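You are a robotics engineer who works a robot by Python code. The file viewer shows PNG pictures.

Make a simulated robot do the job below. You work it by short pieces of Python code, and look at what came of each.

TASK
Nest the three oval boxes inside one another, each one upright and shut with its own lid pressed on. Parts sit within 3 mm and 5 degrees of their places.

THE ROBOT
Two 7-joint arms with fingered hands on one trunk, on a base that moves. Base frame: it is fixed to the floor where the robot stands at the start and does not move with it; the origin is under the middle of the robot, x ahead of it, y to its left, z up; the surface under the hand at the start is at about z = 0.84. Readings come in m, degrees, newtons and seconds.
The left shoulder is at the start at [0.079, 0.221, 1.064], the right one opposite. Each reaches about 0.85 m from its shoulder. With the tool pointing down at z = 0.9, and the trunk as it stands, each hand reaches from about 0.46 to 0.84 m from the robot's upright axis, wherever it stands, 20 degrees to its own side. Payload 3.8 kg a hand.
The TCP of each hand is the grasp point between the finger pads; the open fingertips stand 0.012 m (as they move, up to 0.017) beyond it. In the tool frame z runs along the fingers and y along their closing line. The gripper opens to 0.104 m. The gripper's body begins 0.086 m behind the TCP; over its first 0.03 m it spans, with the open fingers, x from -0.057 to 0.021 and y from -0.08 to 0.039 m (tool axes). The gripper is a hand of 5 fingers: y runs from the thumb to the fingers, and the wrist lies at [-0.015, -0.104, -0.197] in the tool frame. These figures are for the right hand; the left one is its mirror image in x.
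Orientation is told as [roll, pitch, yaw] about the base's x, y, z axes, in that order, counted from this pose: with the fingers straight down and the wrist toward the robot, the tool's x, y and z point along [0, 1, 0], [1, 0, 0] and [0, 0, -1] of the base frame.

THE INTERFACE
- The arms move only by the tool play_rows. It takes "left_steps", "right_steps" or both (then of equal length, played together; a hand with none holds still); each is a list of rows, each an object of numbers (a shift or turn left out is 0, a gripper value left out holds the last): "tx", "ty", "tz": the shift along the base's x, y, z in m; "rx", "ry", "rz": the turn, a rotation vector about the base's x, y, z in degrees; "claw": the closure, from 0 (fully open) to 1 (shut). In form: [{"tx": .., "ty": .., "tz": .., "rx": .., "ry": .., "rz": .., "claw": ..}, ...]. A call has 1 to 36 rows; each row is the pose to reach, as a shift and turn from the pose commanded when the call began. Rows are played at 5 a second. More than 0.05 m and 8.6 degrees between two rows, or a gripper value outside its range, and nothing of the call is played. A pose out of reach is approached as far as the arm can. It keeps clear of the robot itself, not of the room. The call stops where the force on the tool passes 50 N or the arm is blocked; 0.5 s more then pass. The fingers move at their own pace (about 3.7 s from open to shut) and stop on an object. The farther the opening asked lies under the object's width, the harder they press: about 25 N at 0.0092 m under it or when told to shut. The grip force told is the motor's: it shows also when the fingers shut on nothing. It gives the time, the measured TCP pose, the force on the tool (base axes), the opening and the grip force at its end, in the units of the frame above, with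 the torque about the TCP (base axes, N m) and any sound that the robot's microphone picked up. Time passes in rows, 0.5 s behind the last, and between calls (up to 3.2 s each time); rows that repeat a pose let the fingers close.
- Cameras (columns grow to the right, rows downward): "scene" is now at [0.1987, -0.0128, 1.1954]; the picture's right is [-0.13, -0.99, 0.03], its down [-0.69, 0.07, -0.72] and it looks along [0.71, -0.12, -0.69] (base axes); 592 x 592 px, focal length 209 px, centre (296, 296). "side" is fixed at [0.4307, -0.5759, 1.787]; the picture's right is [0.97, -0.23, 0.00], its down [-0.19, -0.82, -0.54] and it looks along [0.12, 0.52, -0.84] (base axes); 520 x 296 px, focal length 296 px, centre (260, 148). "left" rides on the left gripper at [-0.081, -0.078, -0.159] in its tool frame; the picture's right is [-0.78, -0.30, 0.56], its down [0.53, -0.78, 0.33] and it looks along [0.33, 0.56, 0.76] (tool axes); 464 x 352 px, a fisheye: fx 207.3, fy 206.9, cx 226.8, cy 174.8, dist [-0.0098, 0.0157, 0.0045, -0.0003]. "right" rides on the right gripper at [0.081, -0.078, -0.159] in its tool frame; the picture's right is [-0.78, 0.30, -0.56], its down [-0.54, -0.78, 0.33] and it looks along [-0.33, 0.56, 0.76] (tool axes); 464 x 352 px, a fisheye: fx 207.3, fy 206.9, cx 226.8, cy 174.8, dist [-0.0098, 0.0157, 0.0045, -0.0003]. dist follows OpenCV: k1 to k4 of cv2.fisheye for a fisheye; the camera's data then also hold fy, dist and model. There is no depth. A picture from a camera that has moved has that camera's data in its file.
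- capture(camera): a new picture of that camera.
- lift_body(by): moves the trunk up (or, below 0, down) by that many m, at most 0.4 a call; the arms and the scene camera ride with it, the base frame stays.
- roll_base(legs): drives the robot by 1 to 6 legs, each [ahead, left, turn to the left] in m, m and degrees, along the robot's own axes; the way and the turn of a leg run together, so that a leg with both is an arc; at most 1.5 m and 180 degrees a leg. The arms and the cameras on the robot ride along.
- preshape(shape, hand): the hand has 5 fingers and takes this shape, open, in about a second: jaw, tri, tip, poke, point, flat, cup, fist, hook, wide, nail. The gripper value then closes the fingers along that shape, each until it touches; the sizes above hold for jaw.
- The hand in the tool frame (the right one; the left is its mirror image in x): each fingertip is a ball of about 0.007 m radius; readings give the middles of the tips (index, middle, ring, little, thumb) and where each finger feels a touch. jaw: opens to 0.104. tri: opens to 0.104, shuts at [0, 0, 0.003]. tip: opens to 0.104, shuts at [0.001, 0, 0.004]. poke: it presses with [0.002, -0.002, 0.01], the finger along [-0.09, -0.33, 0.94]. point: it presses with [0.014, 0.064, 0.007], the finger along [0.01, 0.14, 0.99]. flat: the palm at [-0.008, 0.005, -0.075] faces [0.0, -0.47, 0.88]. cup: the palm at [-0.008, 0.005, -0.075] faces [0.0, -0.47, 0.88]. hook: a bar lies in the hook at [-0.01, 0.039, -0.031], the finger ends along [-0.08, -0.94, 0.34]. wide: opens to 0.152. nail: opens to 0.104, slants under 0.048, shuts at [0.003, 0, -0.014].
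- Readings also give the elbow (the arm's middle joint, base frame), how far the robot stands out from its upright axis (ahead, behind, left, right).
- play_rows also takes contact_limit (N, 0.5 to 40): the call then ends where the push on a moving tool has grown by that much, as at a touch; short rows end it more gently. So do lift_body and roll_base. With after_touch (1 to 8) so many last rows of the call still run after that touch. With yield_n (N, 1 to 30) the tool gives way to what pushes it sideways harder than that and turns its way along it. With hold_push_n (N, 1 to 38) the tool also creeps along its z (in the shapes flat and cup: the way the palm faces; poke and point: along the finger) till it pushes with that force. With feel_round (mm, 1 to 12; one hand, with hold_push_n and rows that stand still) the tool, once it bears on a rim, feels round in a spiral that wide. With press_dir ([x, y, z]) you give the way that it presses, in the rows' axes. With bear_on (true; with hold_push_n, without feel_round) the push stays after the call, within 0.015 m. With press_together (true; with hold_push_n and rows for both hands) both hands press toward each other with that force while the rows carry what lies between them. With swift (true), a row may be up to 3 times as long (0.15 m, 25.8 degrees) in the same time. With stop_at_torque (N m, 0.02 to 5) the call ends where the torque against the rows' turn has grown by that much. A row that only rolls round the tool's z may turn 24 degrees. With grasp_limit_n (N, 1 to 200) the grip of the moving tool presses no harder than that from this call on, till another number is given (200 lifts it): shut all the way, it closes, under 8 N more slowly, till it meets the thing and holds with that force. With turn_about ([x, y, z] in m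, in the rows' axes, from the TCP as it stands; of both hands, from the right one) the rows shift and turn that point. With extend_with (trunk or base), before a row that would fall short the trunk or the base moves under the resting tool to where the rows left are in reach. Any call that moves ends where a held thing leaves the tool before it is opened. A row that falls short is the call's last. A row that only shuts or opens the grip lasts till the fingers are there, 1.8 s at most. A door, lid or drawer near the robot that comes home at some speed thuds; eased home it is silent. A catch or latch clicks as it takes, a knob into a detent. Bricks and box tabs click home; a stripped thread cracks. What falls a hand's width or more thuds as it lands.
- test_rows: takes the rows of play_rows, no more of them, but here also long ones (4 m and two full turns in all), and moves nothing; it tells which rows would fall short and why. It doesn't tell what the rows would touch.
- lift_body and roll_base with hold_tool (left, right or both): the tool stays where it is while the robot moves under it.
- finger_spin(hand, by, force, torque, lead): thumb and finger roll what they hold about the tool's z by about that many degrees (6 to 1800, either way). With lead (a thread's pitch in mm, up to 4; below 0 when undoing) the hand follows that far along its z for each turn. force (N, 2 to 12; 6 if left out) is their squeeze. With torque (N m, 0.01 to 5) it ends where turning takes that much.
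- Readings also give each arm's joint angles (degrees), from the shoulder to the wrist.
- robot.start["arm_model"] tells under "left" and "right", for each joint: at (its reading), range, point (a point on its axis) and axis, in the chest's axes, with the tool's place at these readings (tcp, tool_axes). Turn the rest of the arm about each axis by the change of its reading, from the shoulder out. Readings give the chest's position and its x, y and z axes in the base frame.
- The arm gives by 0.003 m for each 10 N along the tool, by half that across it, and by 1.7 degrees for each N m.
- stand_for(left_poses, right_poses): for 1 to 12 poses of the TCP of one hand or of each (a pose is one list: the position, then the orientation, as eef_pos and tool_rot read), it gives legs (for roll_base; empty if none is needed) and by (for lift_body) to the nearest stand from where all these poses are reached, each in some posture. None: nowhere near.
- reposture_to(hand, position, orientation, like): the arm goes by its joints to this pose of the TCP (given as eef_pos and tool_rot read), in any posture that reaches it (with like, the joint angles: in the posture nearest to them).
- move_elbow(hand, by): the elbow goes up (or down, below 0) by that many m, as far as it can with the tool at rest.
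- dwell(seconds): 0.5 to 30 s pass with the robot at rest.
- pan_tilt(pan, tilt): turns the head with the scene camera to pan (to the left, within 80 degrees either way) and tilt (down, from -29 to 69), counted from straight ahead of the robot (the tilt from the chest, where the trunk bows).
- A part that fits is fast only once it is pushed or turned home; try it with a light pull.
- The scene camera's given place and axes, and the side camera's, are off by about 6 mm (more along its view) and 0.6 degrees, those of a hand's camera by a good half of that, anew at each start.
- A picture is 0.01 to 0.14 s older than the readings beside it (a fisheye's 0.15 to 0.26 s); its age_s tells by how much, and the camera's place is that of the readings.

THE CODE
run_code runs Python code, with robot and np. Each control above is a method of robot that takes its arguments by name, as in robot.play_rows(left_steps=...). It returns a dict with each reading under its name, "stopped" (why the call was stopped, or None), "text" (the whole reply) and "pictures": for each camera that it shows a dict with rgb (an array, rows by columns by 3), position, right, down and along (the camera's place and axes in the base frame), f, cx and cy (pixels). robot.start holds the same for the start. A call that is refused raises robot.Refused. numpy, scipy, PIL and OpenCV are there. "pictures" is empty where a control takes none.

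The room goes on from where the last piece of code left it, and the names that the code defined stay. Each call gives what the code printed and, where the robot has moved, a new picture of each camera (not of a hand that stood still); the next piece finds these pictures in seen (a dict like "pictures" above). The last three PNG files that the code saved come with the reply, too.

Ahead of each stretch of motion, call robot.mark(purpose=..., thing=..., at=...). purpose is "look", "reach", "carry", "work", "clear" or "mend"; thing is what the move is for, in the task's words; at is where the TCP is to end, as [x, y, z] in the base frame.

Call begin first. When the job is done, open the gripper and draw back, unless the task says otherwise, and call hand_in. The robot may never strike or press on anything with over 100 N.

Request:
begin()

```text
The code runs in /workdir/runs/start0.
t: 0.0
left_eef_pos: [0.5177, 0.0407, 1.1395]
left_tool_rot: [0.1, 0.0, 0.1]
left_ft_force: [0.4, 1.0, 0.6]
left_wrist_torque: [0.03, 0.01, 0.0]
left_grip_width: 0.1037
left_grasp_force: 0.0
left_shape: jaw
left_fingertips: [[-0.0068, 0.0579, 0.0035], [0.0107, 0.0588, 0.0035], [0.0272, 0.059, -0.0008], [0.0435, 0.057, -0.0195], [0.0001, -0.0594, 0.0017]]
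left_joint angles: [114.1, 21.4, -54.2, 95.3, 65.0, -115.2, 60.3]
left_elbow: [0.3497, 0.3058, 1.1308]
right_eef_pos: [0.4349, -0.2853, 1.1721]
right_tool_rot: [-0.1, 0.0, -0.1]
right_ft_force: [-0.9, -0.5, 0.6]
right_wrist_torque: [-0.01, -0.01, 0.03]
right_grip_width: 0.1038
right_grasp_force: 0.0
right_shape: jaw
right_fingertips: [[0.0062, 0.0571, 0.0029], [-0.0112, 0.0594, 0.0041], [-0.0279, 0.0583, 0.0004], [-0.0438, 0.0571, -0.0188], [-0.0003, -0.0594, 0.0021]]
right_joint angles: [20.3, 119.6, 35.1, 110.4, 114.0, -82.3, 35.1]
right_elbow: [0.0849, -0.4666, 1.2257]
trunk travel left (down, up): [-0.152, 0.305]
robot x, y, heading: [-0.0012, 0.0061, -0.1]
stands out: [0.594, 0.316, 0.38, 0.546]
chest position: [0.0401, 0.0006, 1.073]
chest axes: [[0.9706, 0.0, -0.2407], [0.0, 1.0, 0.0001], [0.2407, -0.0001, 0.9706]]
head pan, tilt: [-7.7, 30.0]
at 0 s; pictures: scene, right, left, side
```

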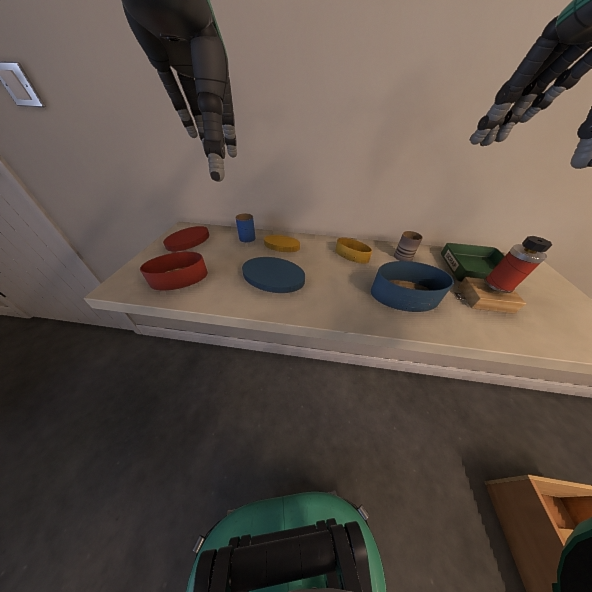

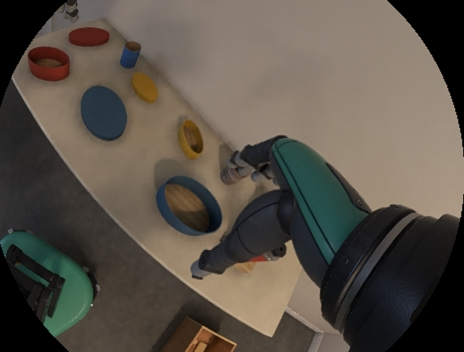

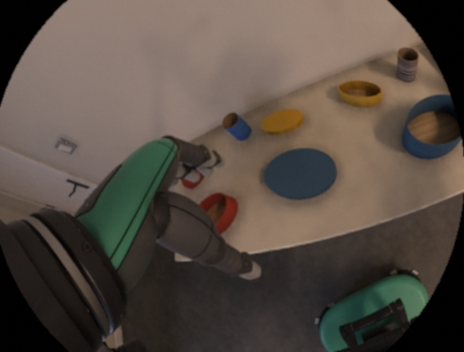

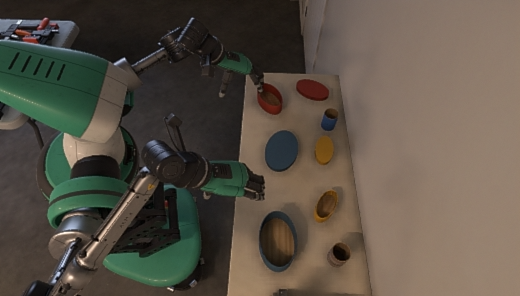

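```python
import cv2, json
from PIL import Image
S=robot.start
print(S.keys())
for k,v in S['pictures'].items():
    print(k,{a:(b if a!='rgb' else b.shape) for a,b in v.items()})
print(S['arm_model'])
def save(img,name,crop=None,s=4):
    if crop: img=img[crop[1]:crop[3],crop[0]:crop[2]]
    Image.fromarray(cv2.resize(img,None,fx=s,fy=s,interpolation=cv2.INTER_CUBIC)).save(name)
save(S['pictures']['scene']['rgb'],'a.png',(120,190,340,320),6)
save(S['pictures']['scene']['rgb'],'b.png',(320,200,560,340),6)
save(S['pictures']['side']['rgb'],'c.png',(220,60,380,296),5)
```

```text
dict_keys(['stopped', 'text', 't', 'left_eef_pos', 'left_tool_rot', 'left_ft_force', 'left_wrist_torque', 'left_grip_width', 'left_grasp_force', 'left_shape', 'left_fingertips', 'left_joint angles', 'left_elbow', 'right_eef_pos', 'right_tool_rot', 'right_ft_force', 'right_wrist_torque', 'right_grip_width', 'right_grasp_force', 'right_shape', 'right_fingertips', 'right_joint angles', 'right_elbow', 'trunk travel left (down, up)', 'robot x, y, heading', 'stands out', 'chest position', 'chest axes', 'head pan, tilt', 'pictures', 'arm_model'])
scene {'position': array([ 0.1987, -0.0128,  1.1954]), 'right': array([-0.1293, -0.9911,  0.032 ]), 'down': array([-0.6893,  0.0666, -0.7214]), 'along': array([ 0.7129, -0.1153, -0.6918]), 'f': 209.2, 'cx': 296.0, 'cy': 296.0, 'age_s': 0.056, 'rgb': (592, 592, 3)}
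right {'position': array([ 0.3555, -0.2061,  1.3312]), 'right': array([ 0.2959, -0.7759,  0.5573]), 'down': array([-0.7764, -0.5352, -0.3329]), 'along': array([ 0.5565, -0.3341, -0.7607]), 'f': 207.3, 'cx': 226.8, 'cy': 174.8, 'fy': 206.9, 'dist': array([-0.0098,  0.0157,  0.0045, -0.0003]), 'model': 'fisheye', 'age_s': 0.222, 'rgb': (352, 464, 3)}
left {'position': array([ 0.4383, -0.0411,  1.2994]), 'right': array([-0.2962, -0.7762, -0.5566]), 'down': array([-0.7769,  0.5348, -0.3322]), 'along': array([ 0.5555,  0.3341, -0.7615]), 'f': 207.3, 'cx': 226.8, 'cy': 174.8, 'fy': 206.9, 'dist': array([-0.0098,  0.0157,  0.0045, -0.0003]), 'model': 'fisheye', 'age_s': 0.223, 'rgb': (352, 464, 3)}
side {'position': array([ 0.4307, -0.5759,  1.787 ]), 'right': array([ 0.974 , -0.2264,  0.    ]), 'down': array([-0.191 , -0.8218, -0.5367]), 'along': array([ 0.1215,  0.5228, -0.8437]), 'f': 296.0, 'cx': 260.0, 'cy': 148.0, 'age_s': 0.051, 'rgb': (296, 520, 3)}
{'left': {'at': [114.07, 21.37, -54.25, 95.34, 64.99, -115.17, 60.33], 'range': [[-66.0, 170.0], [-23.0, 147.0], [-147.0, 147.0], [2.0, 144.0], [-164.0, 164.0], [-115.0, 115.0], [-172.0, 172.0]], 'point': [[0.0396, 0.1522, 0.0002], [0.0396, 0.2212, 0.0002], [0.1141, 0.2531, 0.0335], [0.2888, 0.3052, 0.1305], [0.309, 0.2313, 0.2082], [0.2983, 0.056, 0.3455], [0.341, 0.056, 0.3109]], 'axis': [[0.0, -1.0, 0.0001], [-0.4082, 0.0001, 0.9129], [-0.8502, -0.3644, -0.3801], [0.5256, -0.5441, -0.654], [0.0478, 0.7864, -0.6159], [-0.5476, -0.4951, -0.6745], [-0.7764, 0.0, 0.6303]], 'slides': [False, False, False, False, False, False, False], 'tcp': [0.4472, 0.041, 0.1792], 'tool_axes': [[-0.0001, 1.0, -0.0001], [0.9706, 0.0001, 0.2407], [0.2407, -0.0001, -0.9706]]}, 'right': {'at': [20.35, 119.57, 35.12, 110.43, 114.04, -82.26, 35.06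], 'range': [[-66.0, 170.0], [-23.0, 147.0], [-147.0, 147.0], [2.0, 144.0], [-164.0, 164.0], [-115.0, 115.0], [-172.0, 172.0]], 'point': [[0.0396, -0.152, 0.0002], [0.0396, -0.221, 0.0002], [0.0246, -0.2972, 0.0407], [0.007, -0.4666, 0.1576], [0.073, -0.428, 0.2354], [0.2102, -0.301, 0.3569], [0.2529, -0.301, 0.3222]], 'axis': [[0.0, -1.0, 0.0001], [-0.9375, 0.0, -0.348], [-0.1717, -0.8697, 0.4627], [-0.7869, 0.4037, 0.4668], [0.6154, 0.5696, 0.5448], [0.3625, -0.8183, 0.446], [0.7764, 0.0004, -0.6303]], 'slides': [False, False, False, False, False, False, False], 'tcp': [0.3591, -0.2859, 0.1906], 'tool_axes': [[-0.0006, 1.0, -0.0001], [0.9706, 0.0006, 0.2407], [0.2407, 0.0001, -0.9706]]}}
at 0 s; pictures: a.png, b.png, c.png
```

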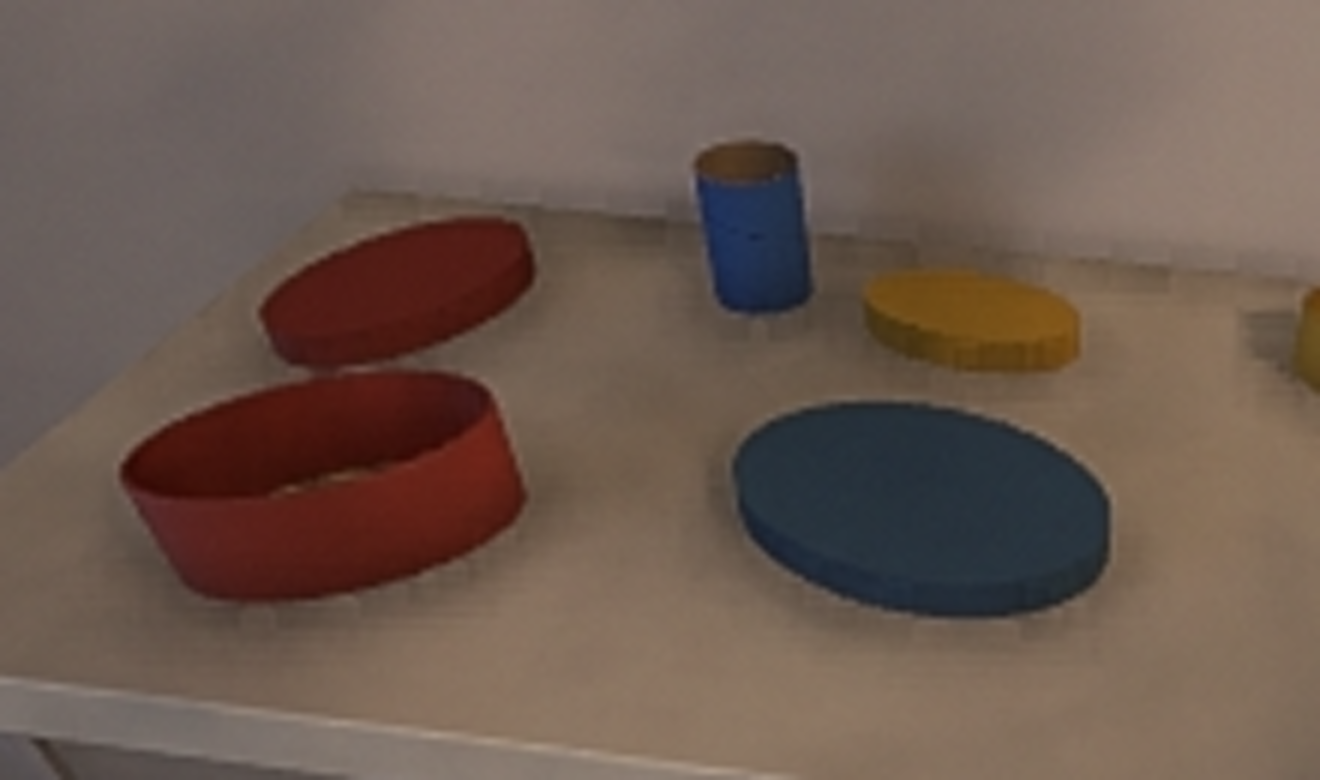

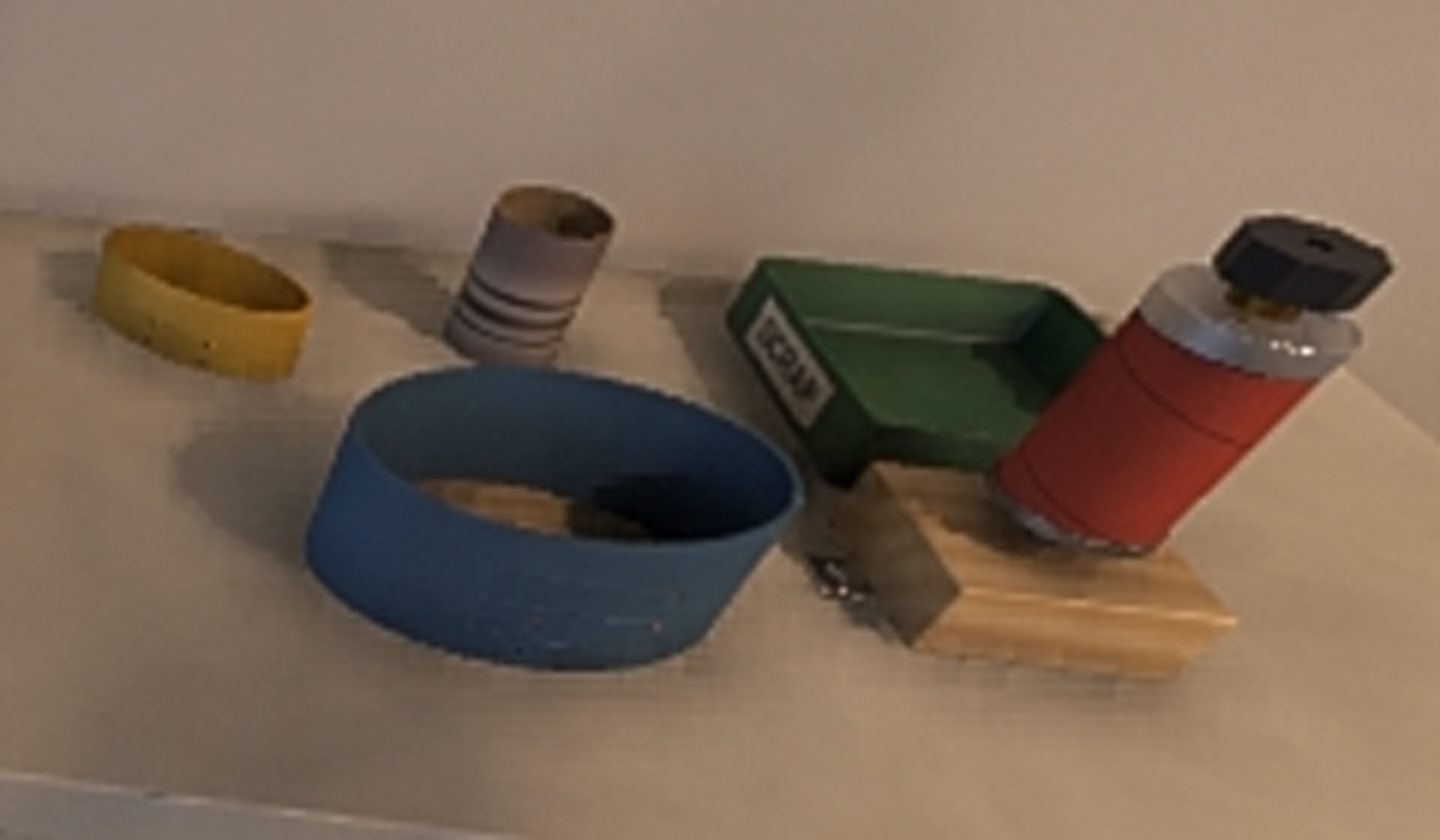

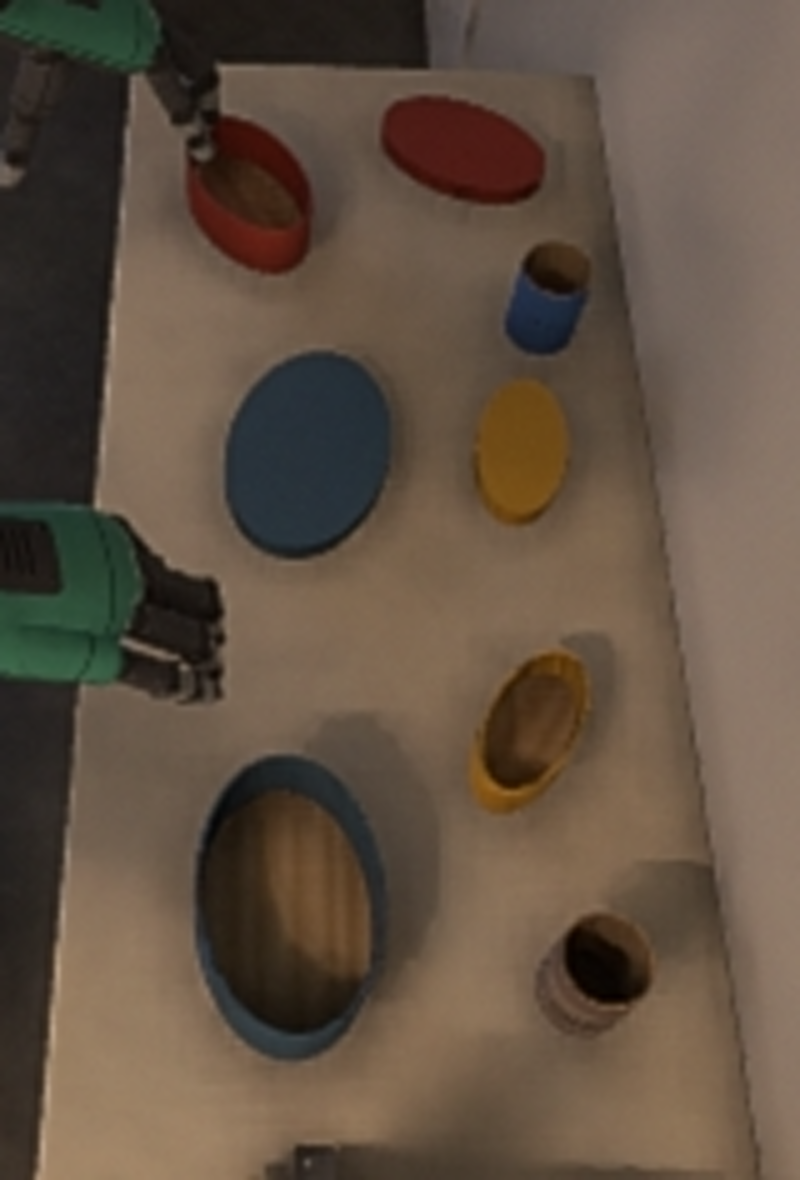

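```python
from scipy.spatial.transform import Rotation as Rot
from scipy.optimize import least_squares
def camR(c):
    R=np.stack([c['right'],c['down'],c['along']],1).astype(float)
    u,s,vt=np.linalg.svd(R); return u@vt
def proj(c,P):
    P=np.atleast_2d(P); q=(P-c['position'])@camR(c)
    if c.get('model')=='fisheye':
        r=np.hypot(q[:,0],q[:,1]); th=np.arctan2(r,q[:,2]); k=c['dist']
        td=th*(1+k[0]*th**2+k[1]*th**4+k[2]*th**6+k[3]*th**8)
        s=td/np.maximum(r,1e-9)
        return np.stack([c['f']*q[:,0]*s+c['cx'],c['fy']*q[:,1]*s+c['cy']],1)
    return np.stack([c['f']*q[:,0]/q[:,2]+c['cx'],c['f']*q[:,1]/q[:,2]+c['cy']],1)
def ray(c,uv):
    uv=np.atleast_2d(np.array(uv,float))
    x=(uv[:,0]-c['cx'])/c['f']; y=(uv[:,1]-c['cy'])/c.get('fy',c['f'])
    if c.get('model')=='fisheye':
        td=np.hypot(x,y); th=td.copy(); k=c['dist']
        for i in range(20):
            th=th-(th*(1+k[0]*th**2+k[1]*th**4+k[2]*th**6+k[3]*th**8)-td)/(1+3*k[0]*th**2+5*k[1]*th**4+7*k[2]*th**6+9*k[3]*th**8)
        s=np.sin(th)/np.maximum(td,1e-9); d=np.stack([x*s,y*s,np.cos(th)],1)
    else:
        d=np.stack([x,y,np.ones_like(x)],1); d/=np.linalg.norm(d,axis=1)[:,None]
    return d@camR(c).T
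def onz(c,uv,z):
    d=ray(c,uv); t=(z-c['position'][2])/d[:,2]; return c['position']+d*t[:,None]
def cap(name,n=6):
    ims=[]
    for i in range(n):
        r=robot.capture(camera=name); c=r['pictures'][name]; ims.append(c['rgb'].astype(float))
    c=dict(c); c['rgb']=np.clip(np.mean(ims,0)+.5,0,255).astype(np.uint8); c['name']=name; c['t']=r.get('t')
    return c
r=robot.capture(camera='scene'); print(r['text']); print(r.keys())
C0={k:cap(k) for k in ['scene','side','left','right']}
print([C0[k]['t'] for k in C0])
for n,uv,z in [('bluebox',(412,274),.895),('bluelid',(273,272),.855),('ybox',(354,245),.87),('ylid',(282,241),.855),('rbox',(172,262),.88),('rlid',(186,237),.855)]:
    print(n,onz(C0['scene'],uv,z))
for n,uv,z in [('bluebox',(278,239),.895),('bluelid',(282,150),.855),('ybox',(327,204),.87),('ylid',(324,149),.855),('rbox',(270,95),.88),('rlid',(312,89),.855)]:
    print(n,onz(C0['side'],uv,z))
save(C0['right']['rgb'],'a.png',(10,10,280,260),5)
save(C0['left']['rgb'],'b.png',(170,30,464,260),5)
save(C0['side']['rgb'],'c.png',(220,60,380,296),5)
```

```text
taken
dict_keys(['stopped', 'text', 'taken', 'pictures'])
[None, None, None, None]
bluebox [[ 0.55710527 -0.35021948  0.895     ]]
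bluelid [[ 0.64670113 -0.02057638  0.855     ]]
ybox [[ 0.74103883 -0.2735754   0.87      ]]
ylid [[ 0.80809996 -0.05769354  0.855     ]]
rbox [[0.67779072 0.23235829 0.88      ]]
rlid [[0.85588368 0.24800949 0.855     ]]
bluebox [[ 0.53859595 -0.34919299  0.895     ]]
bluelid [[ 0.64255342 -0.02549266  0.855     ]]
ybox [[ 0.72739432 -0.26927891  0.87      ]]
ylid [[ 0.79605562 -0.05665958  0.855     ]]
rbox [[0.65952743 0.22758695 0.88      ]]
rlid [[0.84903766 0.24236311 0.855     ]]
at 0 s; pictures: a.png, b.png, c.png
```

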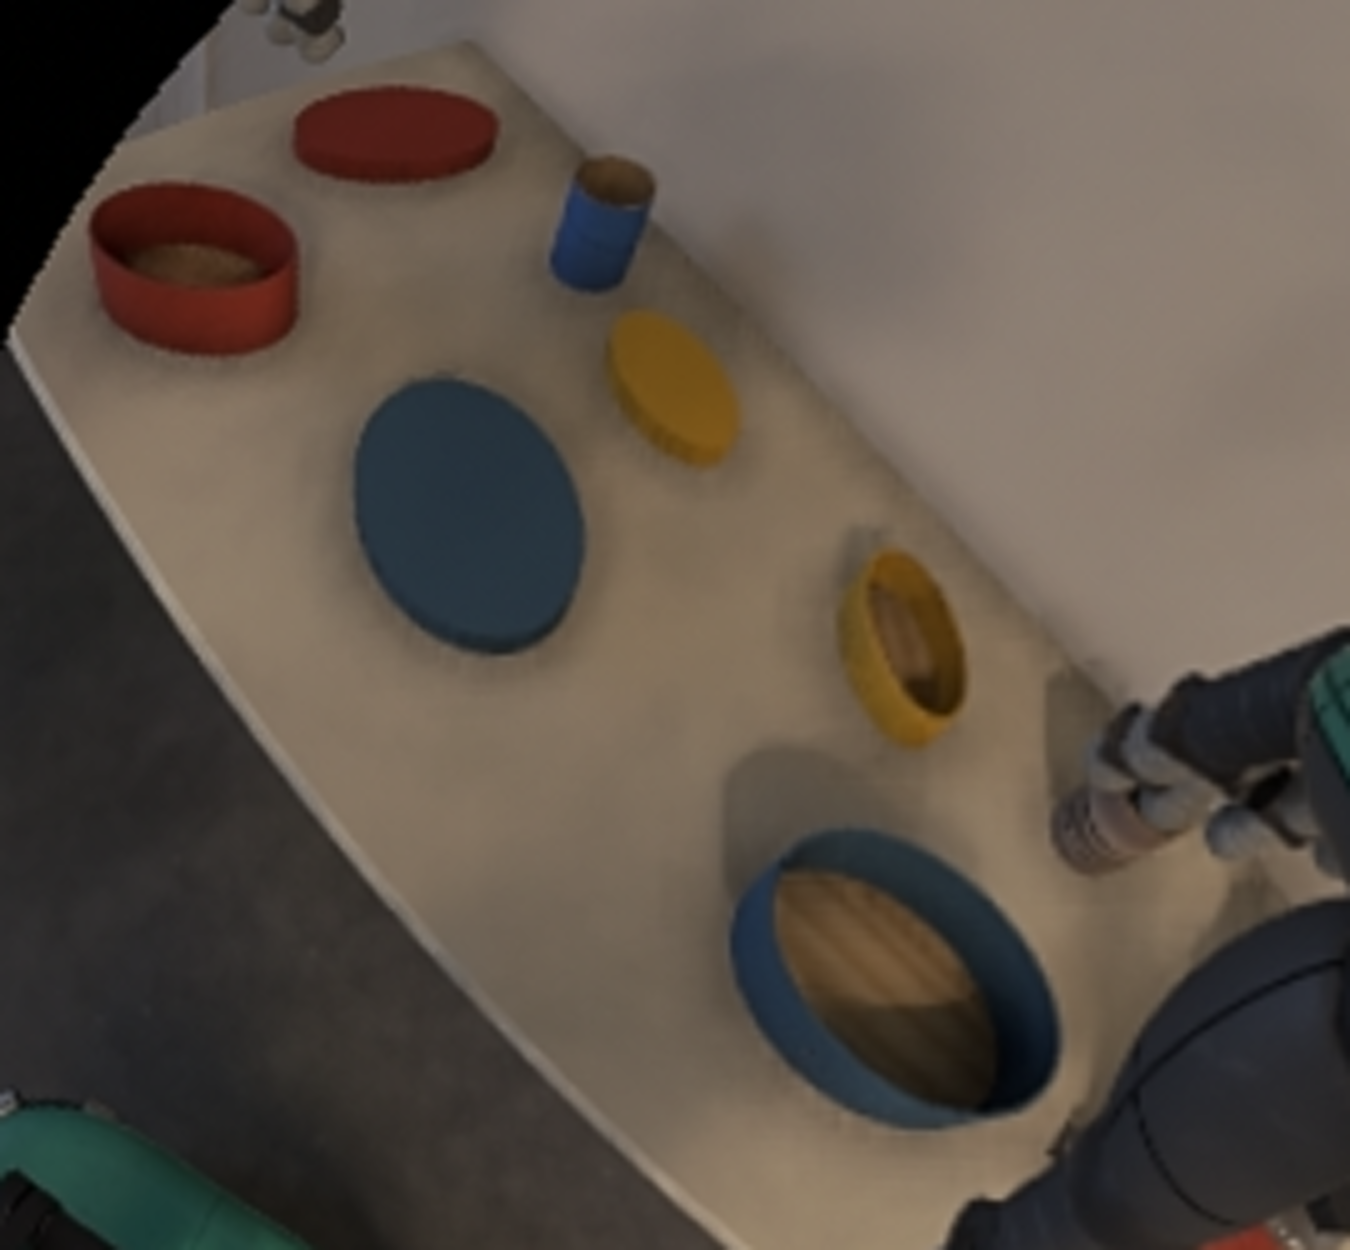

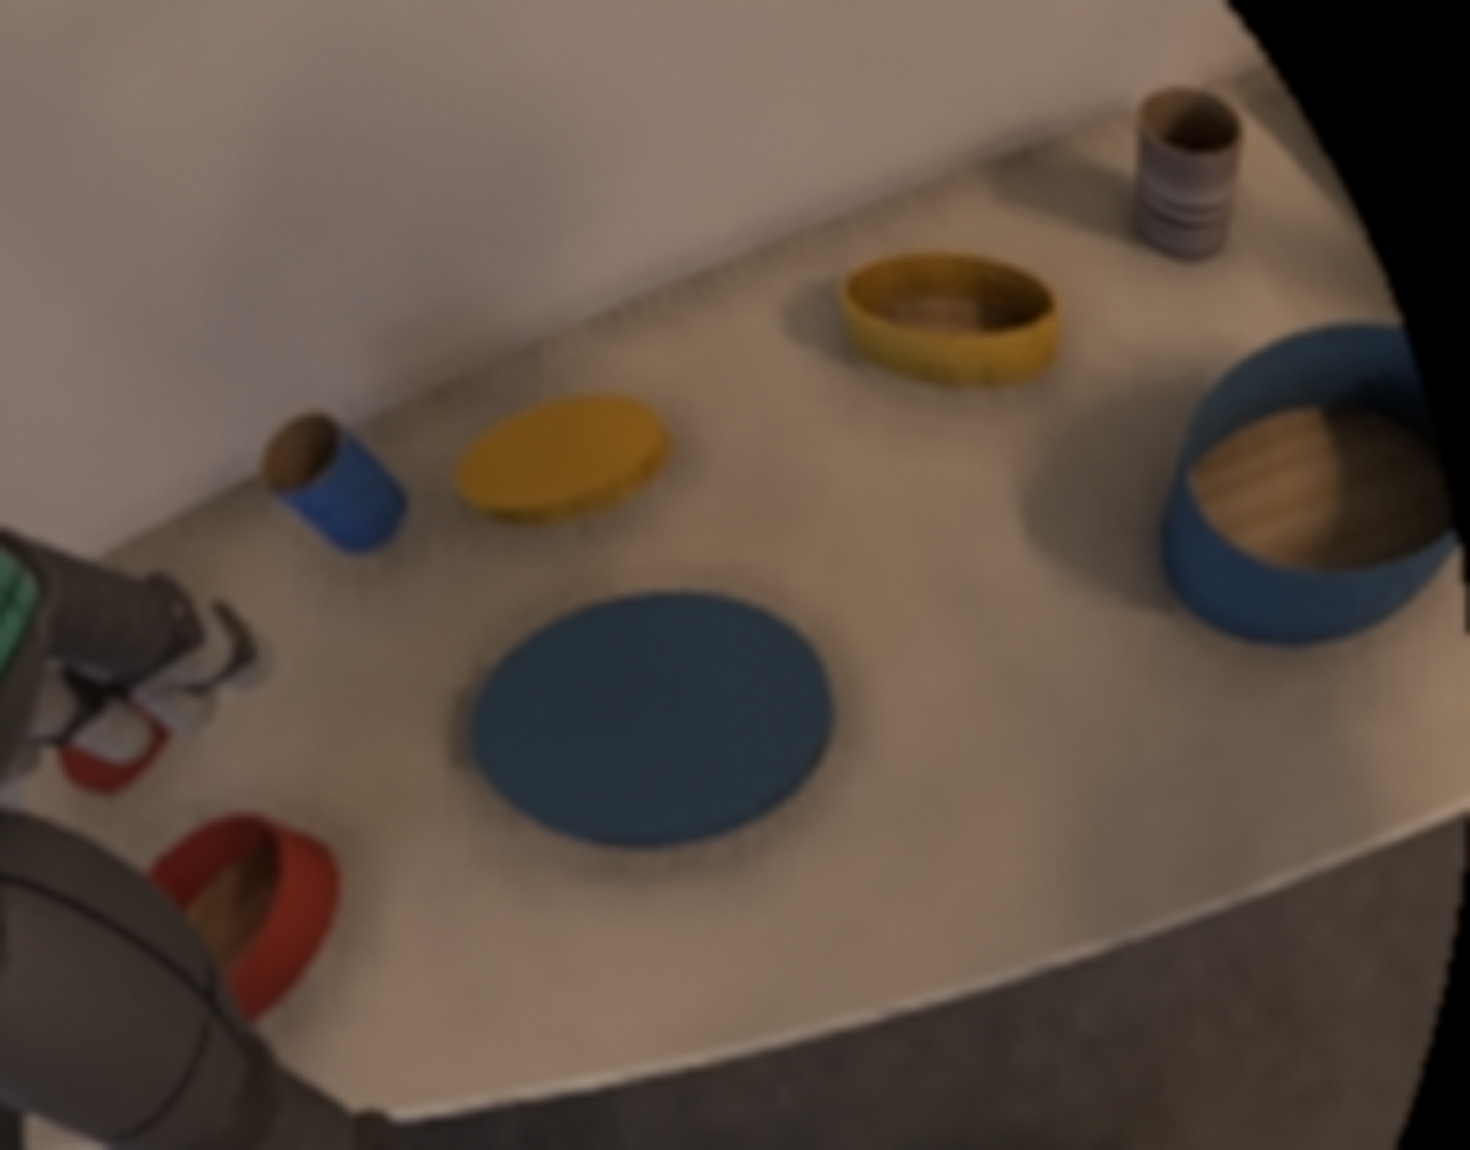

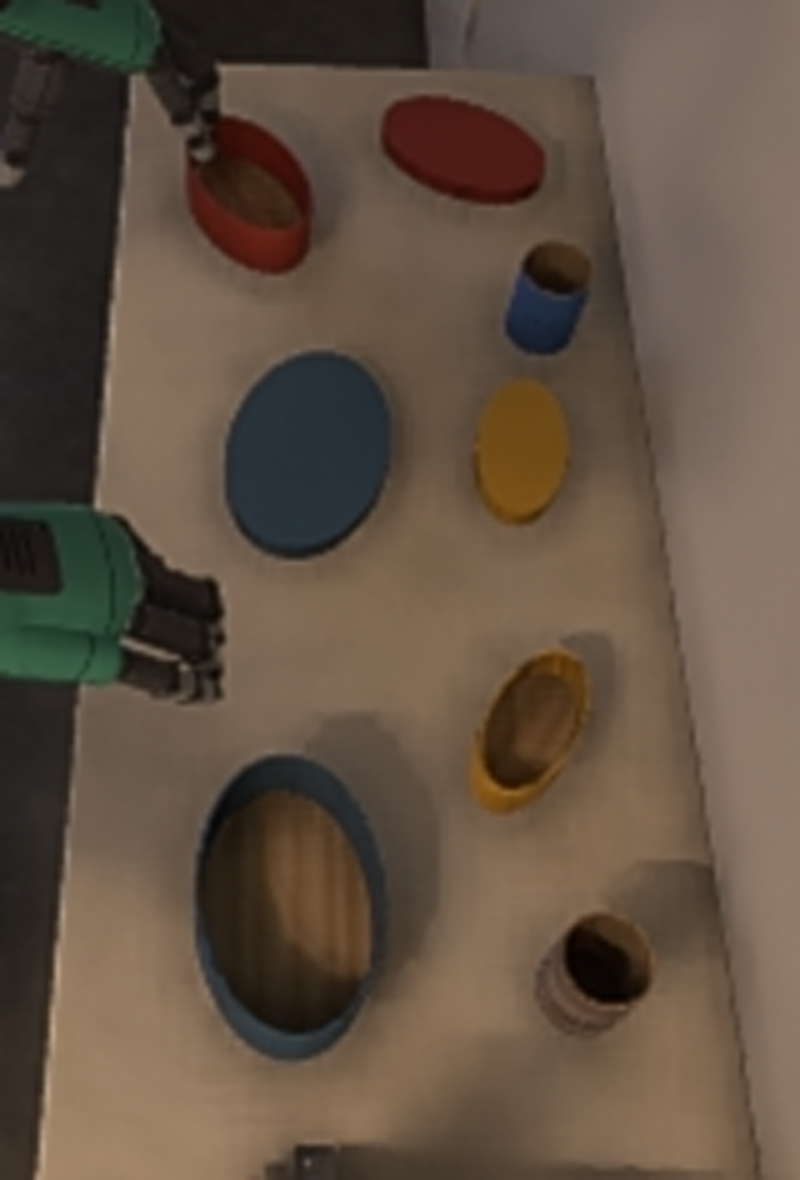

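```python
from scipy.ndimage import map_coordinates, gaussian_filter1d
from scipy.spatial import ConvexHull
def colmask(rgb,col):
    f=rgb.astype(float)+1; r,g,b=f[...,0],f[...,1],f[...,2]
    if col=='b': return (b>r*1.12)&(b>g*0.98)
    if col=='r': return (r>g*1.95)
    if col=='y': return (g>b*1.9)&(r<g*1.9)&(r>g)
def blob_outline(c,col,uv):
    m=colmask(c['rgb'],col).astype(np.uint8)
    n,lab,st,cen=cv2.connectedComponentsWithStats(m)
    pts=[]
    for i in range(1,n):
        if st[i,4]>15 and np.hypot(*(cen[i]-uv[:2]))<uv[2]: pts.append(np.argwhere(lab==i)[:,::-1])
    pts=np.concatenate(pts).astype(float)
    h=pts[ConvexHull(pts).vertices]
    return resample(h,1.0)
def resample(h,ds):
    h=np.vstack([h,h[:1]]); s=np.r_[0,np.cumsum(np.linalg.norm(np.diff(h,axis=0),axis=1))]
    t=np.arange(0,s[-1],ds); return np.stack([np.interp(t,s,h[:,0]),np.interp(t,s,h[:,1])],1)
def normals(p,sig=2):
    ps=gaussian_filter1d(p,sig,axis=0,mode='wrap'); t=np.roll(ps,-1,0)-np.roll(ps,1,0); t/=np.linalg.norm(t,axis=1)[:,None]
    n=np.stack([t[:,1],-t[:,0]],1)
    if np.mean(np.sum(n*(p-p.mean(0)),1))<0: n=-n
    return n
def samp(img,P):
    return np.stack([map_coordinates(img[...,k],[P[...,1],P[...,0]],order=1,mode='nearest') for k in range(3)],-1)
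def istable(c):
    r,g,b=c[...,0]+1,c[...,1]+1,c[...,2]+1
    return (r>60)&(r/g>1.05)&(r/g<1.42)&(g/b>1.08)&(g/b<1.65)
def refine(c,p,n,col,w=3.,outok=istable,gam=1.0):
    img=c['rgb'].astype(float)
    s=np.arange(-w-2,w+2.01,0.25); pr=samp(img,p[:,None]+s[None,:,None]*n[:,None])
    out=[]
    for i in range(len(p)):
        g=np.linalg.norm(gaussian_filter1d(pr[i],2,axis=0,order=1),axis=1)
        cands=[j for j in range(8,len(s)-8) if g[j]>=g[j-1] and g[j]>=g[j+1] and colmask(pr[i,j-7],col) and outok(pr[i,j+7])]
        if not cands: continue
        j=max(cands,key=lambda j:g[j])
        q=(pr[i,j-7:j+8]/255)**gam*255
        a=q[0]; b=q[-1]; d=b-a
        if np.linalg.norm(pr[i,j+7]-pr[i,j-7])<18: continue
        f=np.clip((q-a)@d/(d@d),0,1)
        e=s[j+7]-0.25*(f.sum()-0.5*(f[0]+f[-1]))
        out.append(p[i]+e*n[i])
    return np.array(out).reshape(-1,2)
TH=np.linspace(0,2*np.pi,120,endpoint=False)
def ring(x,y,yaw,a,b,z,th=TH):
    # yaw: direction of the short axis from base x (deg); long axis is at yaw+90
    c,s=np.cos(np.radians(yaw)),np.sin(np.radians(yaw))
    u=b*np.cos(th); v=a*np.sin(th)
    return np.stack([x+c*u-s*v,y+s*u+c*v,np.full_like(u,z)],1)
def hull(c,P):
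    uv=proj(c,P); return uv[ConvexHull(uv).vertices]
def sil(c,o,z0):
    x,y,yaw,a,b,h=o
    return hull(c,np.vstack([ring(x,y,yaw,a,b,z0),ring(x,y,yaw,a,b,z0+h)]))
def sdist(h,p):
    e=np.roll(h,-1,0)-h; n=np.stack([e[:,1],-e[:,0]],1); n/=np.linalg.norm(n,axis=1)[:,None]+1e-12
    if np.mean(np.sum(n*(h-h.mean(0)),1))<0: n=-n
    return (p@n.T-np.sum(h*n,1)).max(1)
def corr(c,d):
    R=camR(c); c2=dict(c); c2['position']=c['position']+R@d[:3]
    R2=R@Rot.from_rotvec(d[3:6]).as_matrix(); c2['right'],c2['down'],c2['along']=R2.T
    return c2
O={'bB':[.545,-.35,-10,.085,.06,.06],'bL':[.643,-.023,-20,.088,.063,.015],'yB':[.733,-.27,-30,.055,.03,.03],'yL':[.8,-.057,-15,.057,.033,.015],'rB':[.668,.23,10,.07,.045,.045],'rL':[.85,.245,35,.072,.047,.015]}
use={'scene':list(O),'side':list(O),'right':list(O),'left':['bL','yB','yL','bB']}
obs=[]
for cn in use:
    for k in use[cn]:
        c=C0[cn]; o=O[k]; h=sil(c,o,.84); cen=h.mean(0); rad=np.linalg.norm(h-cen,axis=1).max()*0.95
        p=blob_outline(c,k[0],np.r_[cen,rad]); e=refine(c,p,normals(p),k[0],2.5)
        obs.append((cn,k,e)); print(cn,k,len(p),len(e))
CN=['scene','side','left','right']
SIG={'scene':np.r_[.004,.004,.007,[np.radians(.45)]*3],'side':np.r_[.004,.004,.007,[np.radians(.45)]*3],'left':np.r_[.0022,.0022,.004,[np.radians(.27)]*3],'right':np.r_[.0022,.0022,.004,[np.radians(.27)]*3]}
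K=list(O)
def unpack(v):
    return v[0],{k:v[1+6*i:7+6*i] for i,k in enumerate(K)},{cn:v[37+6*i:43+6*i] for i,cn in enumerate(CN)}
def res(v):
    z0,Ob,D=unpack(v); cc={cn:corr(C0[cn],D[cn]) for cn in CN}
    r=[sdist(sil(cc[cn],Ob[k],z0),e)/0.6 for cn,k,e in obs if len(e)]
    r=np.concatenate(r); r=np.sign(r)*np.sqrt(2*.25*(np.sqrt(1+r*r/.25)-1))
    return np.concatenate([r]+[D[cn]/SIG[cn] for cn in CN]+[[(z0-.84)/.01]])
v=np.r_[.84,np.concatenate([O[k] for k in K]),np.zeros(24)]
xs=np.r_[.001,np.tile([.001,.001,1,.001,.001,.001],6),np.tile([.001]*3+[.002]*3,4)]
for it in range(2):
    sol=least_squares(res,v,x_scale=xs,max_nfev=30); v=sol.x
    z0,Ob,D=unpack(v)
    if it==0:
        obs=[]
        use['left'].append('rB')
        for cn in use:
            for k in use[cn]:
                c=corr(C0[cn],D[cn]); p=resample(sil(c,Ob[k],z0),1.); obs.append((cn,k,refine(c,p,normals(p),k[0],1.5)))
np.set_printoptions(precision=4,suppress=True,linewidth=160)
sd=np.sqrt(np.diag(np.linalg.inv(sol.jac.T@sol.jac))); sz,sO,sD=unpack(sd)
print(z0,sz)
for k in K: print(k,Ob[k],sO[k])
for cn in CN: print(cn,D[cn][:3],np.degrees(D[cn][3:]))
for cn,k,e in obs: 
    r=sdist(sil(corr(C0[cn],D[cn]),Ob[k],z0),e); print(cn,k,len(e),round(r.mean(),2),round(r.std(),2),end=' | ')
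```

```text
scene bB 209 182
scene bL 155 155
scene yB 97 94
scene yL 87 87
scene rB 211 169
scene rL 211 169
side bB 146 58
side bL 111 106
side yB 84 70
side yL 74 74
side rB 86 76
side rL 84 84
right bB 191 178
right bL 155 155
right yB 98 97
right yL 86 86
right rB 122 122
right rL 96 96
left bL 190 190
left yB 112 112
left yL 106 105
left bB 198 132
0.8411919850007759 0.004234297345964532
bB [  0.5415  -0.3453 -11.6431   0.0839   0.0562   0.065 ] [0.0025 0.0024 0.3298 0.0007 0.0005 0.0008]
bL [  0.646   -0.0198 -29.3652   0.0876   0.06     0.0198] [0.0031 0.0022 0.2913 0.0007 0.0005 0.0005]
yB [  0.7287  -0.268  -45.44     0.0557   0.0289   0.0373] [0.0036 0.0022 0.4499 0.0005 0.0004 0.0007]
yL [  0.8011  -0.0552 -23.5004   0.0593   0.0327   0.0205] [0.0041 0.0022 0.4807 0.0006 0.0004 0.0007]
rB [ 0.6478  0.2056 27.2406  0.0641  0.0215  0.1173] [0.0032 0.0035 0.6648 0.0007 0.0009 0.0016]
rL [ 0.7664  0.2398 88.1392  0.1566  0.0827  0.0147] [0.0041 0.0039 0.4548 0.0015 0.0011 0.0012]
scene [-0.003  -0.0026 -0.0025] [-0.3058  0.3141 -0.0315]
side [-0.0007 -0.0028 -0.0013] [ 0.0531  0.2694 -0.0736]
left [0.0016 0.0012 0.0048] [-0.3164  0.3342 -0.2667]
right [ 0.0018  0.0003 -0.0008] [-0.2931  0.1324 -0.1036]
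scene bB 187 0.05 0.17 | scene bL 162 -0.06 0.1 | scene yB 98 0.14 0.38 | scene yL 91 -0.02 0.19 | scene rB 67 0.11 0.73 | scene rL 91 -0.02 0.72 | side bB 62 -0.05 0.13 | side bL 113 0.03 0.18 | side yB 74 -0.18 0.39 | side yL 77 -0.06 0.41 | side rB 52 -0.44 0.66 | side rL 70 -0.17 0.73 | right bB 184 -0.02 0.17 | right bL 160 0.07 0.12 | right yB 99 0.09 0.32 | right yL 90 0.07 0.16 | right rB 77 0.01 0.47 | right rL 70 -0.06 0.76 | left bL 197 -0.01 0.08 | left yB 117 -0.1 0.33 | left yL 109 -0.06 0.21 | left bB 134 -0.02 0.16 | left rB 33 -0.12 0.44 |
at 0 s; pictures: none, as the robot has not moved
```

```python
obs=[o for o in obs if o[1][0]!='r']
for cn in ['side','right']:
    for k in ['rB','rL']:
        c=C0[cn]; o=O[k]; h=sil(c,o,.84); cen=h.mean(0); rad=np.linalg.norm(h-cen,axis=1).max()*0.95
        p=blob_outline(c,k[0],np.r_[cen,rad]); obs.append((cn,k,refine(c,p,normals(p),k[0],2.5)))
v[25:31]=[.665,.23,5,.07,.0425,.051]; v[31:37]=[.85,.245,40,.0735,.046,.02]
for it in range(3):
    sol=least_squares(res,v,x_scale=xs,max_nfev=30); v=sol.x
    z0,Ob,D=unpack(v)
    if it<2:
        obs=[]
        for cn in use:
            for k in use[cn]:
                c=corr(C0[cn],D[cn]); p=resample(sil(c,Ob[k],z0),1.); obs.append((cn,k,refine(c,p,normals(p),k[0],2.5 if it==0 else 1.25)))
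sd=np.sqrt(np.diag(np.linalg.inv(sol.jac.T@sol.jac))); sz,sO,sD=unpack(sd)
print(z0,sz)
for k in K: print(k,Ob[k],sO[k])
for cn in CN: print(cn,D[cn][:3],np.degrees(D[cn][3:]))
for cn,k,e in obs: 
    r=sdist(sil(corr(C0[cn],D[cn]),Ob[k],z0),e); print(cn,k,len(e),round(r.mean(),2),round(r.std(),2),end=' | ')
def overlay(c,curves,name,crop=None,s=4,pts=[],gain=1.0):
    img=np.clip(c['rgb']*gain,0,255).astype(np.uint8)
    if crop is None: crop=(0,0,img.shape[1],img.shape[0])
    im=cv2.resize(img[crop[1]:crop[3],crop[0]:crop[2]],None,fx=s,fy=s,interpolation=cv2.INTER_CUBIC)
    for P in curves:
        uv=proj(c,P) if P.shape[1]==3 else P
        q=((uv-crop[:2]+.5)*s-.5)
        cv2.polylines(im,[np.round(q*16).astype(np.int32)],True,(0,255,0),1,cv2.LINE_AA,4)
    for P in pts:
        if len(P)==0: continue
        uv=proj(c,P) if P.shape[1]==3 else P
        for q in ((uv-crop[:2]+.5)*s-.5): cv2.circle(im,tuple(np.round(q).astype(int).tolist()),1,(255,255,255),-1)
    Image.fromarray(im).save(name)
def rings(o,z): return [ring(*o[:5],z),ring(*o[:5],z+o[5])]
cv=sum([rings(Ob[k],z0) for k in K],[])
overlay(corr(C0['scene'],D['scene']),cv,'a.png',(120,200,470,330),5)
overlay(corr(C0['right'],D['right']),cv,'b.png',(10,10,280,260),4)
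sc=corr(C0['scene'],D['scene']); sdc=corr(C0['side'],D['side'])
print('\nfront edge',onz(sc,[(85,298),(300,323),(590,362)],z0),onz(sdc,[(246,73),(228,295)],z0))
print('back edge',onz(sc,[(178,222),(330,236),(440,246)],z0),onz(sdc,[(338.5,75),(372,295)],z0))
print('blue cup',onz(sdc,[(328,125)],z0),onz(sc,[(247,238)],z0),onz(sdc,[(331,113)],z0+.08),onz(sc,[(244,216.5)],z0+.08))
print('striped cup',onz(sdc,[(336.5,258)],z0),onz(sc,[(403.5,256)],z0),onz(sdc,[(341.5,251)],z0+.07),onz(sc,[(412,235)],z0+.07))
```

```text
0.8389464402050643 0.004195917974358398
bB [  0.5429  -0.345  -11.6544   0.0841   0.0564   0.0651] [0.0025 0.0023 0.3265 0.0007 0.0005 0.0007]
bL [  0.6482  -0.0183 -29.4051   0.088    0.0602   0.02  ] [0.003  0.0021 0.2889 0.0007 0.0005 0.0005]
yB [  0.7311  -0.2675 -45.6683   0.056    0.0293   0.0369] [0.0036 0.0022 0.4517 0.0005 0.0004 0.0007]
yL [  0.8041  -0.0538 -23.6223   0.0596   0.0328   0.0207] [0.0041 0.0022 0.4748 0.0006 0.0004 0.0006]
rB [ 0.6633  0.2275 17.1208  0.0701  0.0421  0.0516] [0.0033 0.0036 0.4765 0.0006 0.0005 0.0007]
rL [ 0.86    0.2491 46.9132  0.0736  0.0455  0.0207] [0.0047 0.0039 0.63   0.0007 0.0008 0.0009]
scene [-0.0018 -0.0024 -0.003 ] [-0.3326  0.0271  0.025 ]
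side [-0.0022 -0.0045 -0.0011] [-0.0238  0.4328 -0.0212]
left [0.0011 0.0006 0.0059] [-0.328   0.2387 -0.1883]
right [0.0018 0.0008 0.    ] [-0.1629  0.0677 -0.0261]
scene bB 187 0.04 0.17 | scene bL 161 -0.04 0.09 | scene yB 96 0.16 0.33 | scene yL 90 -0.0 0.16 | scene rB 153 0.03 0.14 | scene rL 98 -0.0 0.1 | side bB 66 -0.03 0.12 | side bL 117 -0.03 0.16 | side yB 75 -0.17 0.36 | side yL 77 -0.07 0.37 | side rB 78 -0.03 0.22 | side rL 88 -0.06 0.1 | right bB 183 -0.01 0.17 | right bL 160 0.08 0.11 | right yB 99 0.1 0.3 | right yL 90 0.09 0.16 | right rB 127 0.07 0.16 | right rL 101 0.05 0.08 | left bL 198 -0.02 0.08 | left yB 116 -0.09 0.29 | left yL 108 -0.06 0.21 | left bB 132 -0.01 0.16 | left rB 85 -0.12 0.17 | 
front edge [[ 0.6067  0.4227  0.8389]
 [ 0.4804 -0.0683  0.8389]
 [ 0.3246 -0.6213  0.8389]] [[ 0.6054  0.4215  0.8389]
 [ 0.3684 -0.4547  0.8389]]
back edge [[ 1.0025  0.3176  0.8389]
 [ 0.8569 -0.2306  0.8389]
 [ 0.7612 -0.5942  0.8389]] [[ 1.0108  0.3156  0.8389]
 [ 0.7748 -0.5505  0.8389]]
blue cup [[0.8656 0.0595 0.8389]] [[0.8634 0.0591 0.8389]] [[0.8598 0.0573 0.9189]] [[0.8511 0.0575 0.9189]]
striped cup [[ 0.712  -0.43    0.8389]] [[ 0.7129 -0.4343  0.8389]] [[ 0.7124 -0.4255  0.9089]] [[ 0.7175 -0.4345  0.9089]]
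at 0 s; pictures: a.png, b.png
```

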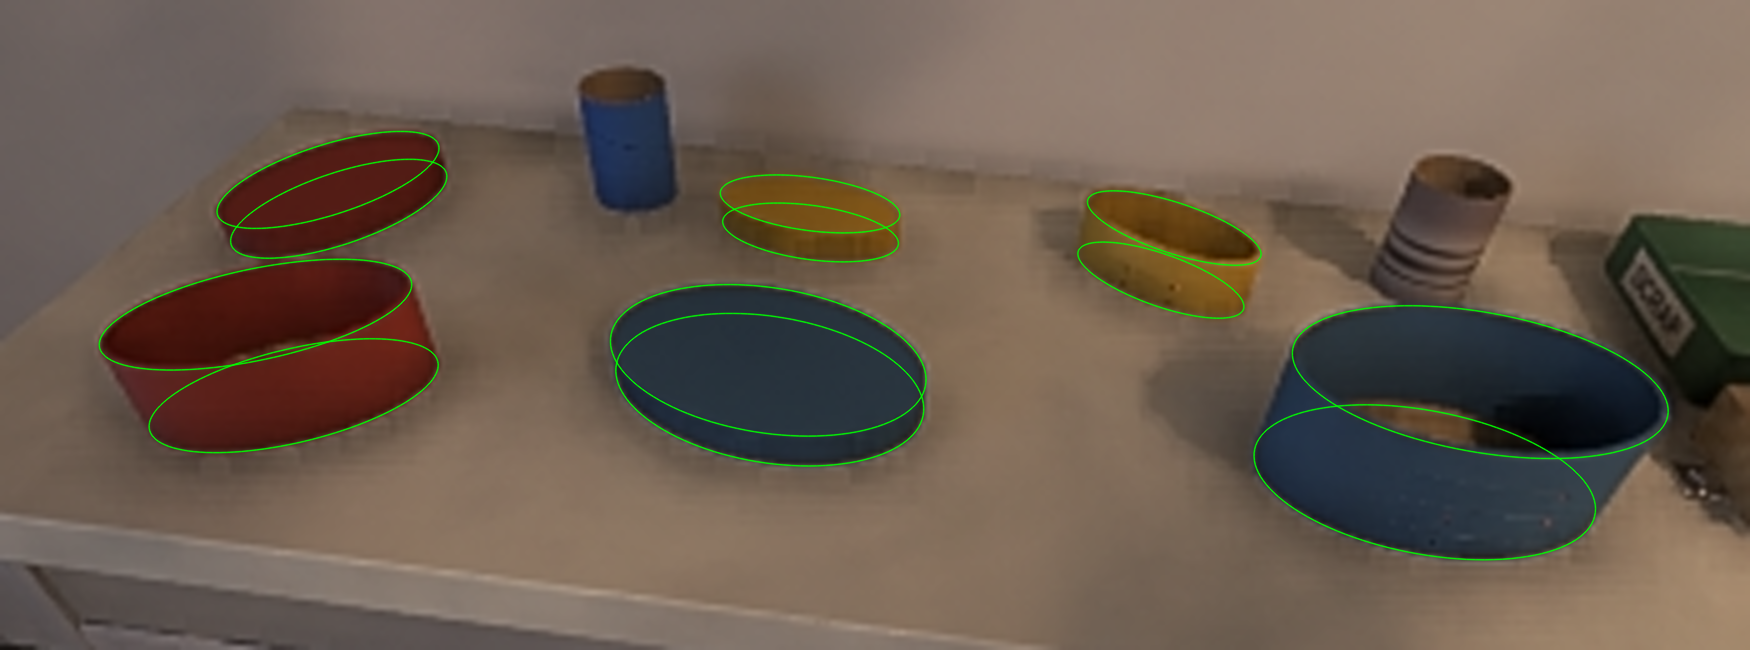

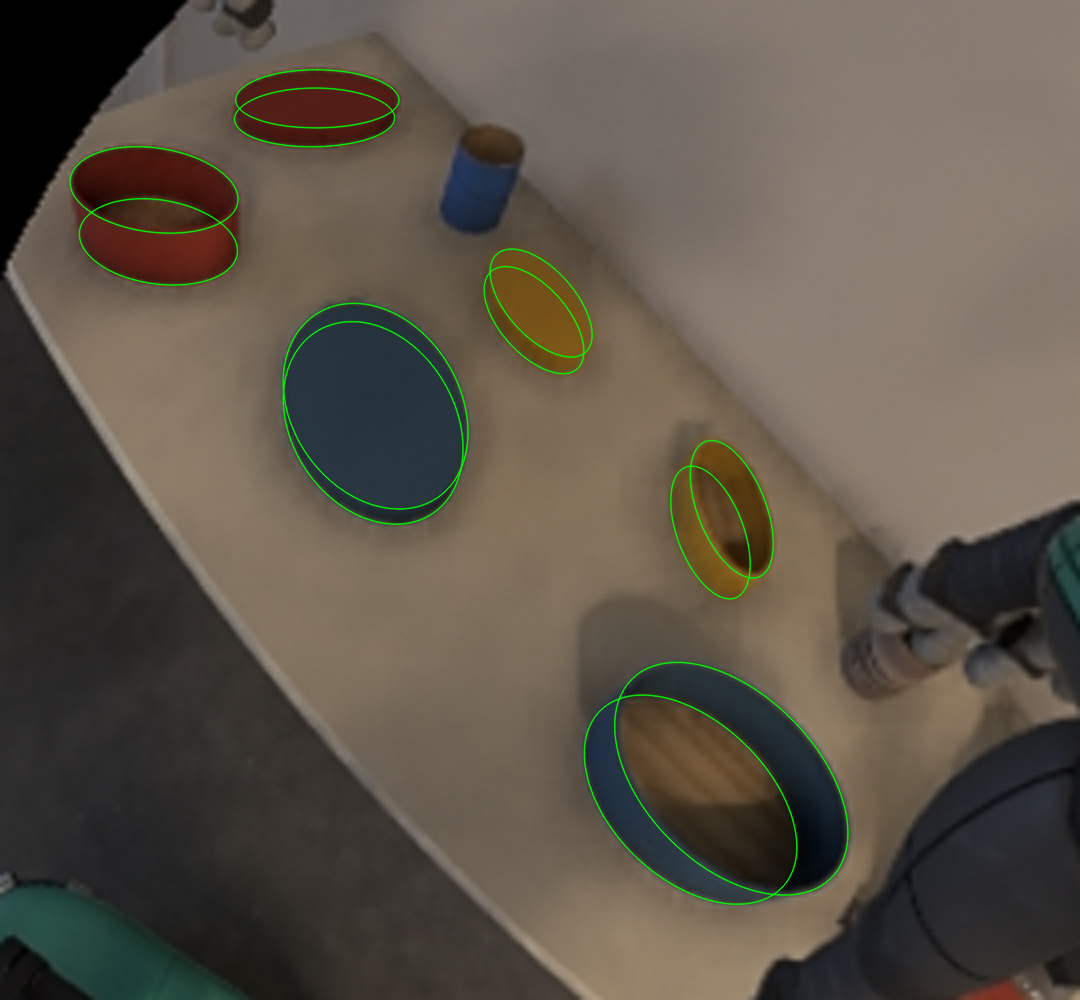

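```python
Z0=z0; Ob0={k:Ob[k].copy() for k in K}; D0={k:D[k].copy() for k in D}; obs0=list(obs)
def pose(k,z): o=Ob0[k]; return [float(o[0]),float(o[1]),float(z),0,0,float(o[2])]
PS={'yL':pose('yL',.853),'yB':pose('yB',.875),'rB':pose('rB',.89),'rL':pose('rL',.853),'bB':pose('bB',.9),'bL':pose('bL',.845)}
for hand in ['left','right']:
    for k in PS:
        r=robot.stand_for(**{hand+'_poses':[PS[k]]}); print(hand,k,r['text'].replace('\n','; '))
    r=robot.stand_for(**{hand+'_poses':list(PS.values())+[pose('rB',.96),pose('bB',.98),pose('rL',.93),pose('yB',.95)]}); print(hand,'ALL',r['text'].replace('\n','; '))
```

```text
left yL legs: [[0.15, -0.15, 0.0]]; by: 0.0
left yB legs: [[0.225, -0.075, 0.0]]; by: 0.0
left rB legs: []; by: 0.0
left rL legs: [[0.225, 0.0, 0.0]]; by: 0.0
left bB legs: [[0.075, -0.15, 0.0]]; by: 0.0
left bL legs: []; by: -0.1
left ALL legs: [[0.225, -0.15, 0.0]]; by: 0.0
right yL legs: [[0.15, 0.075, 0.0]]; by: 0.0
right yB legs: [[0.075, 0.0, 0.0]]; by: 0.0
right rB legs: [[0.075, 0.15, 0.0]]; by: 0.0
right rL legs: [[0.3, 0.15, 0.0]]; by: 0.0
right bB legs: []; by: 0.0
right bL legs: [[0.075, 0.0, 0.0]]; by: 0.0
right ALL legs: [[0.225, 0.3, 0.0]]; by: 0.0
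at 0 s; pictures: scene, side
```

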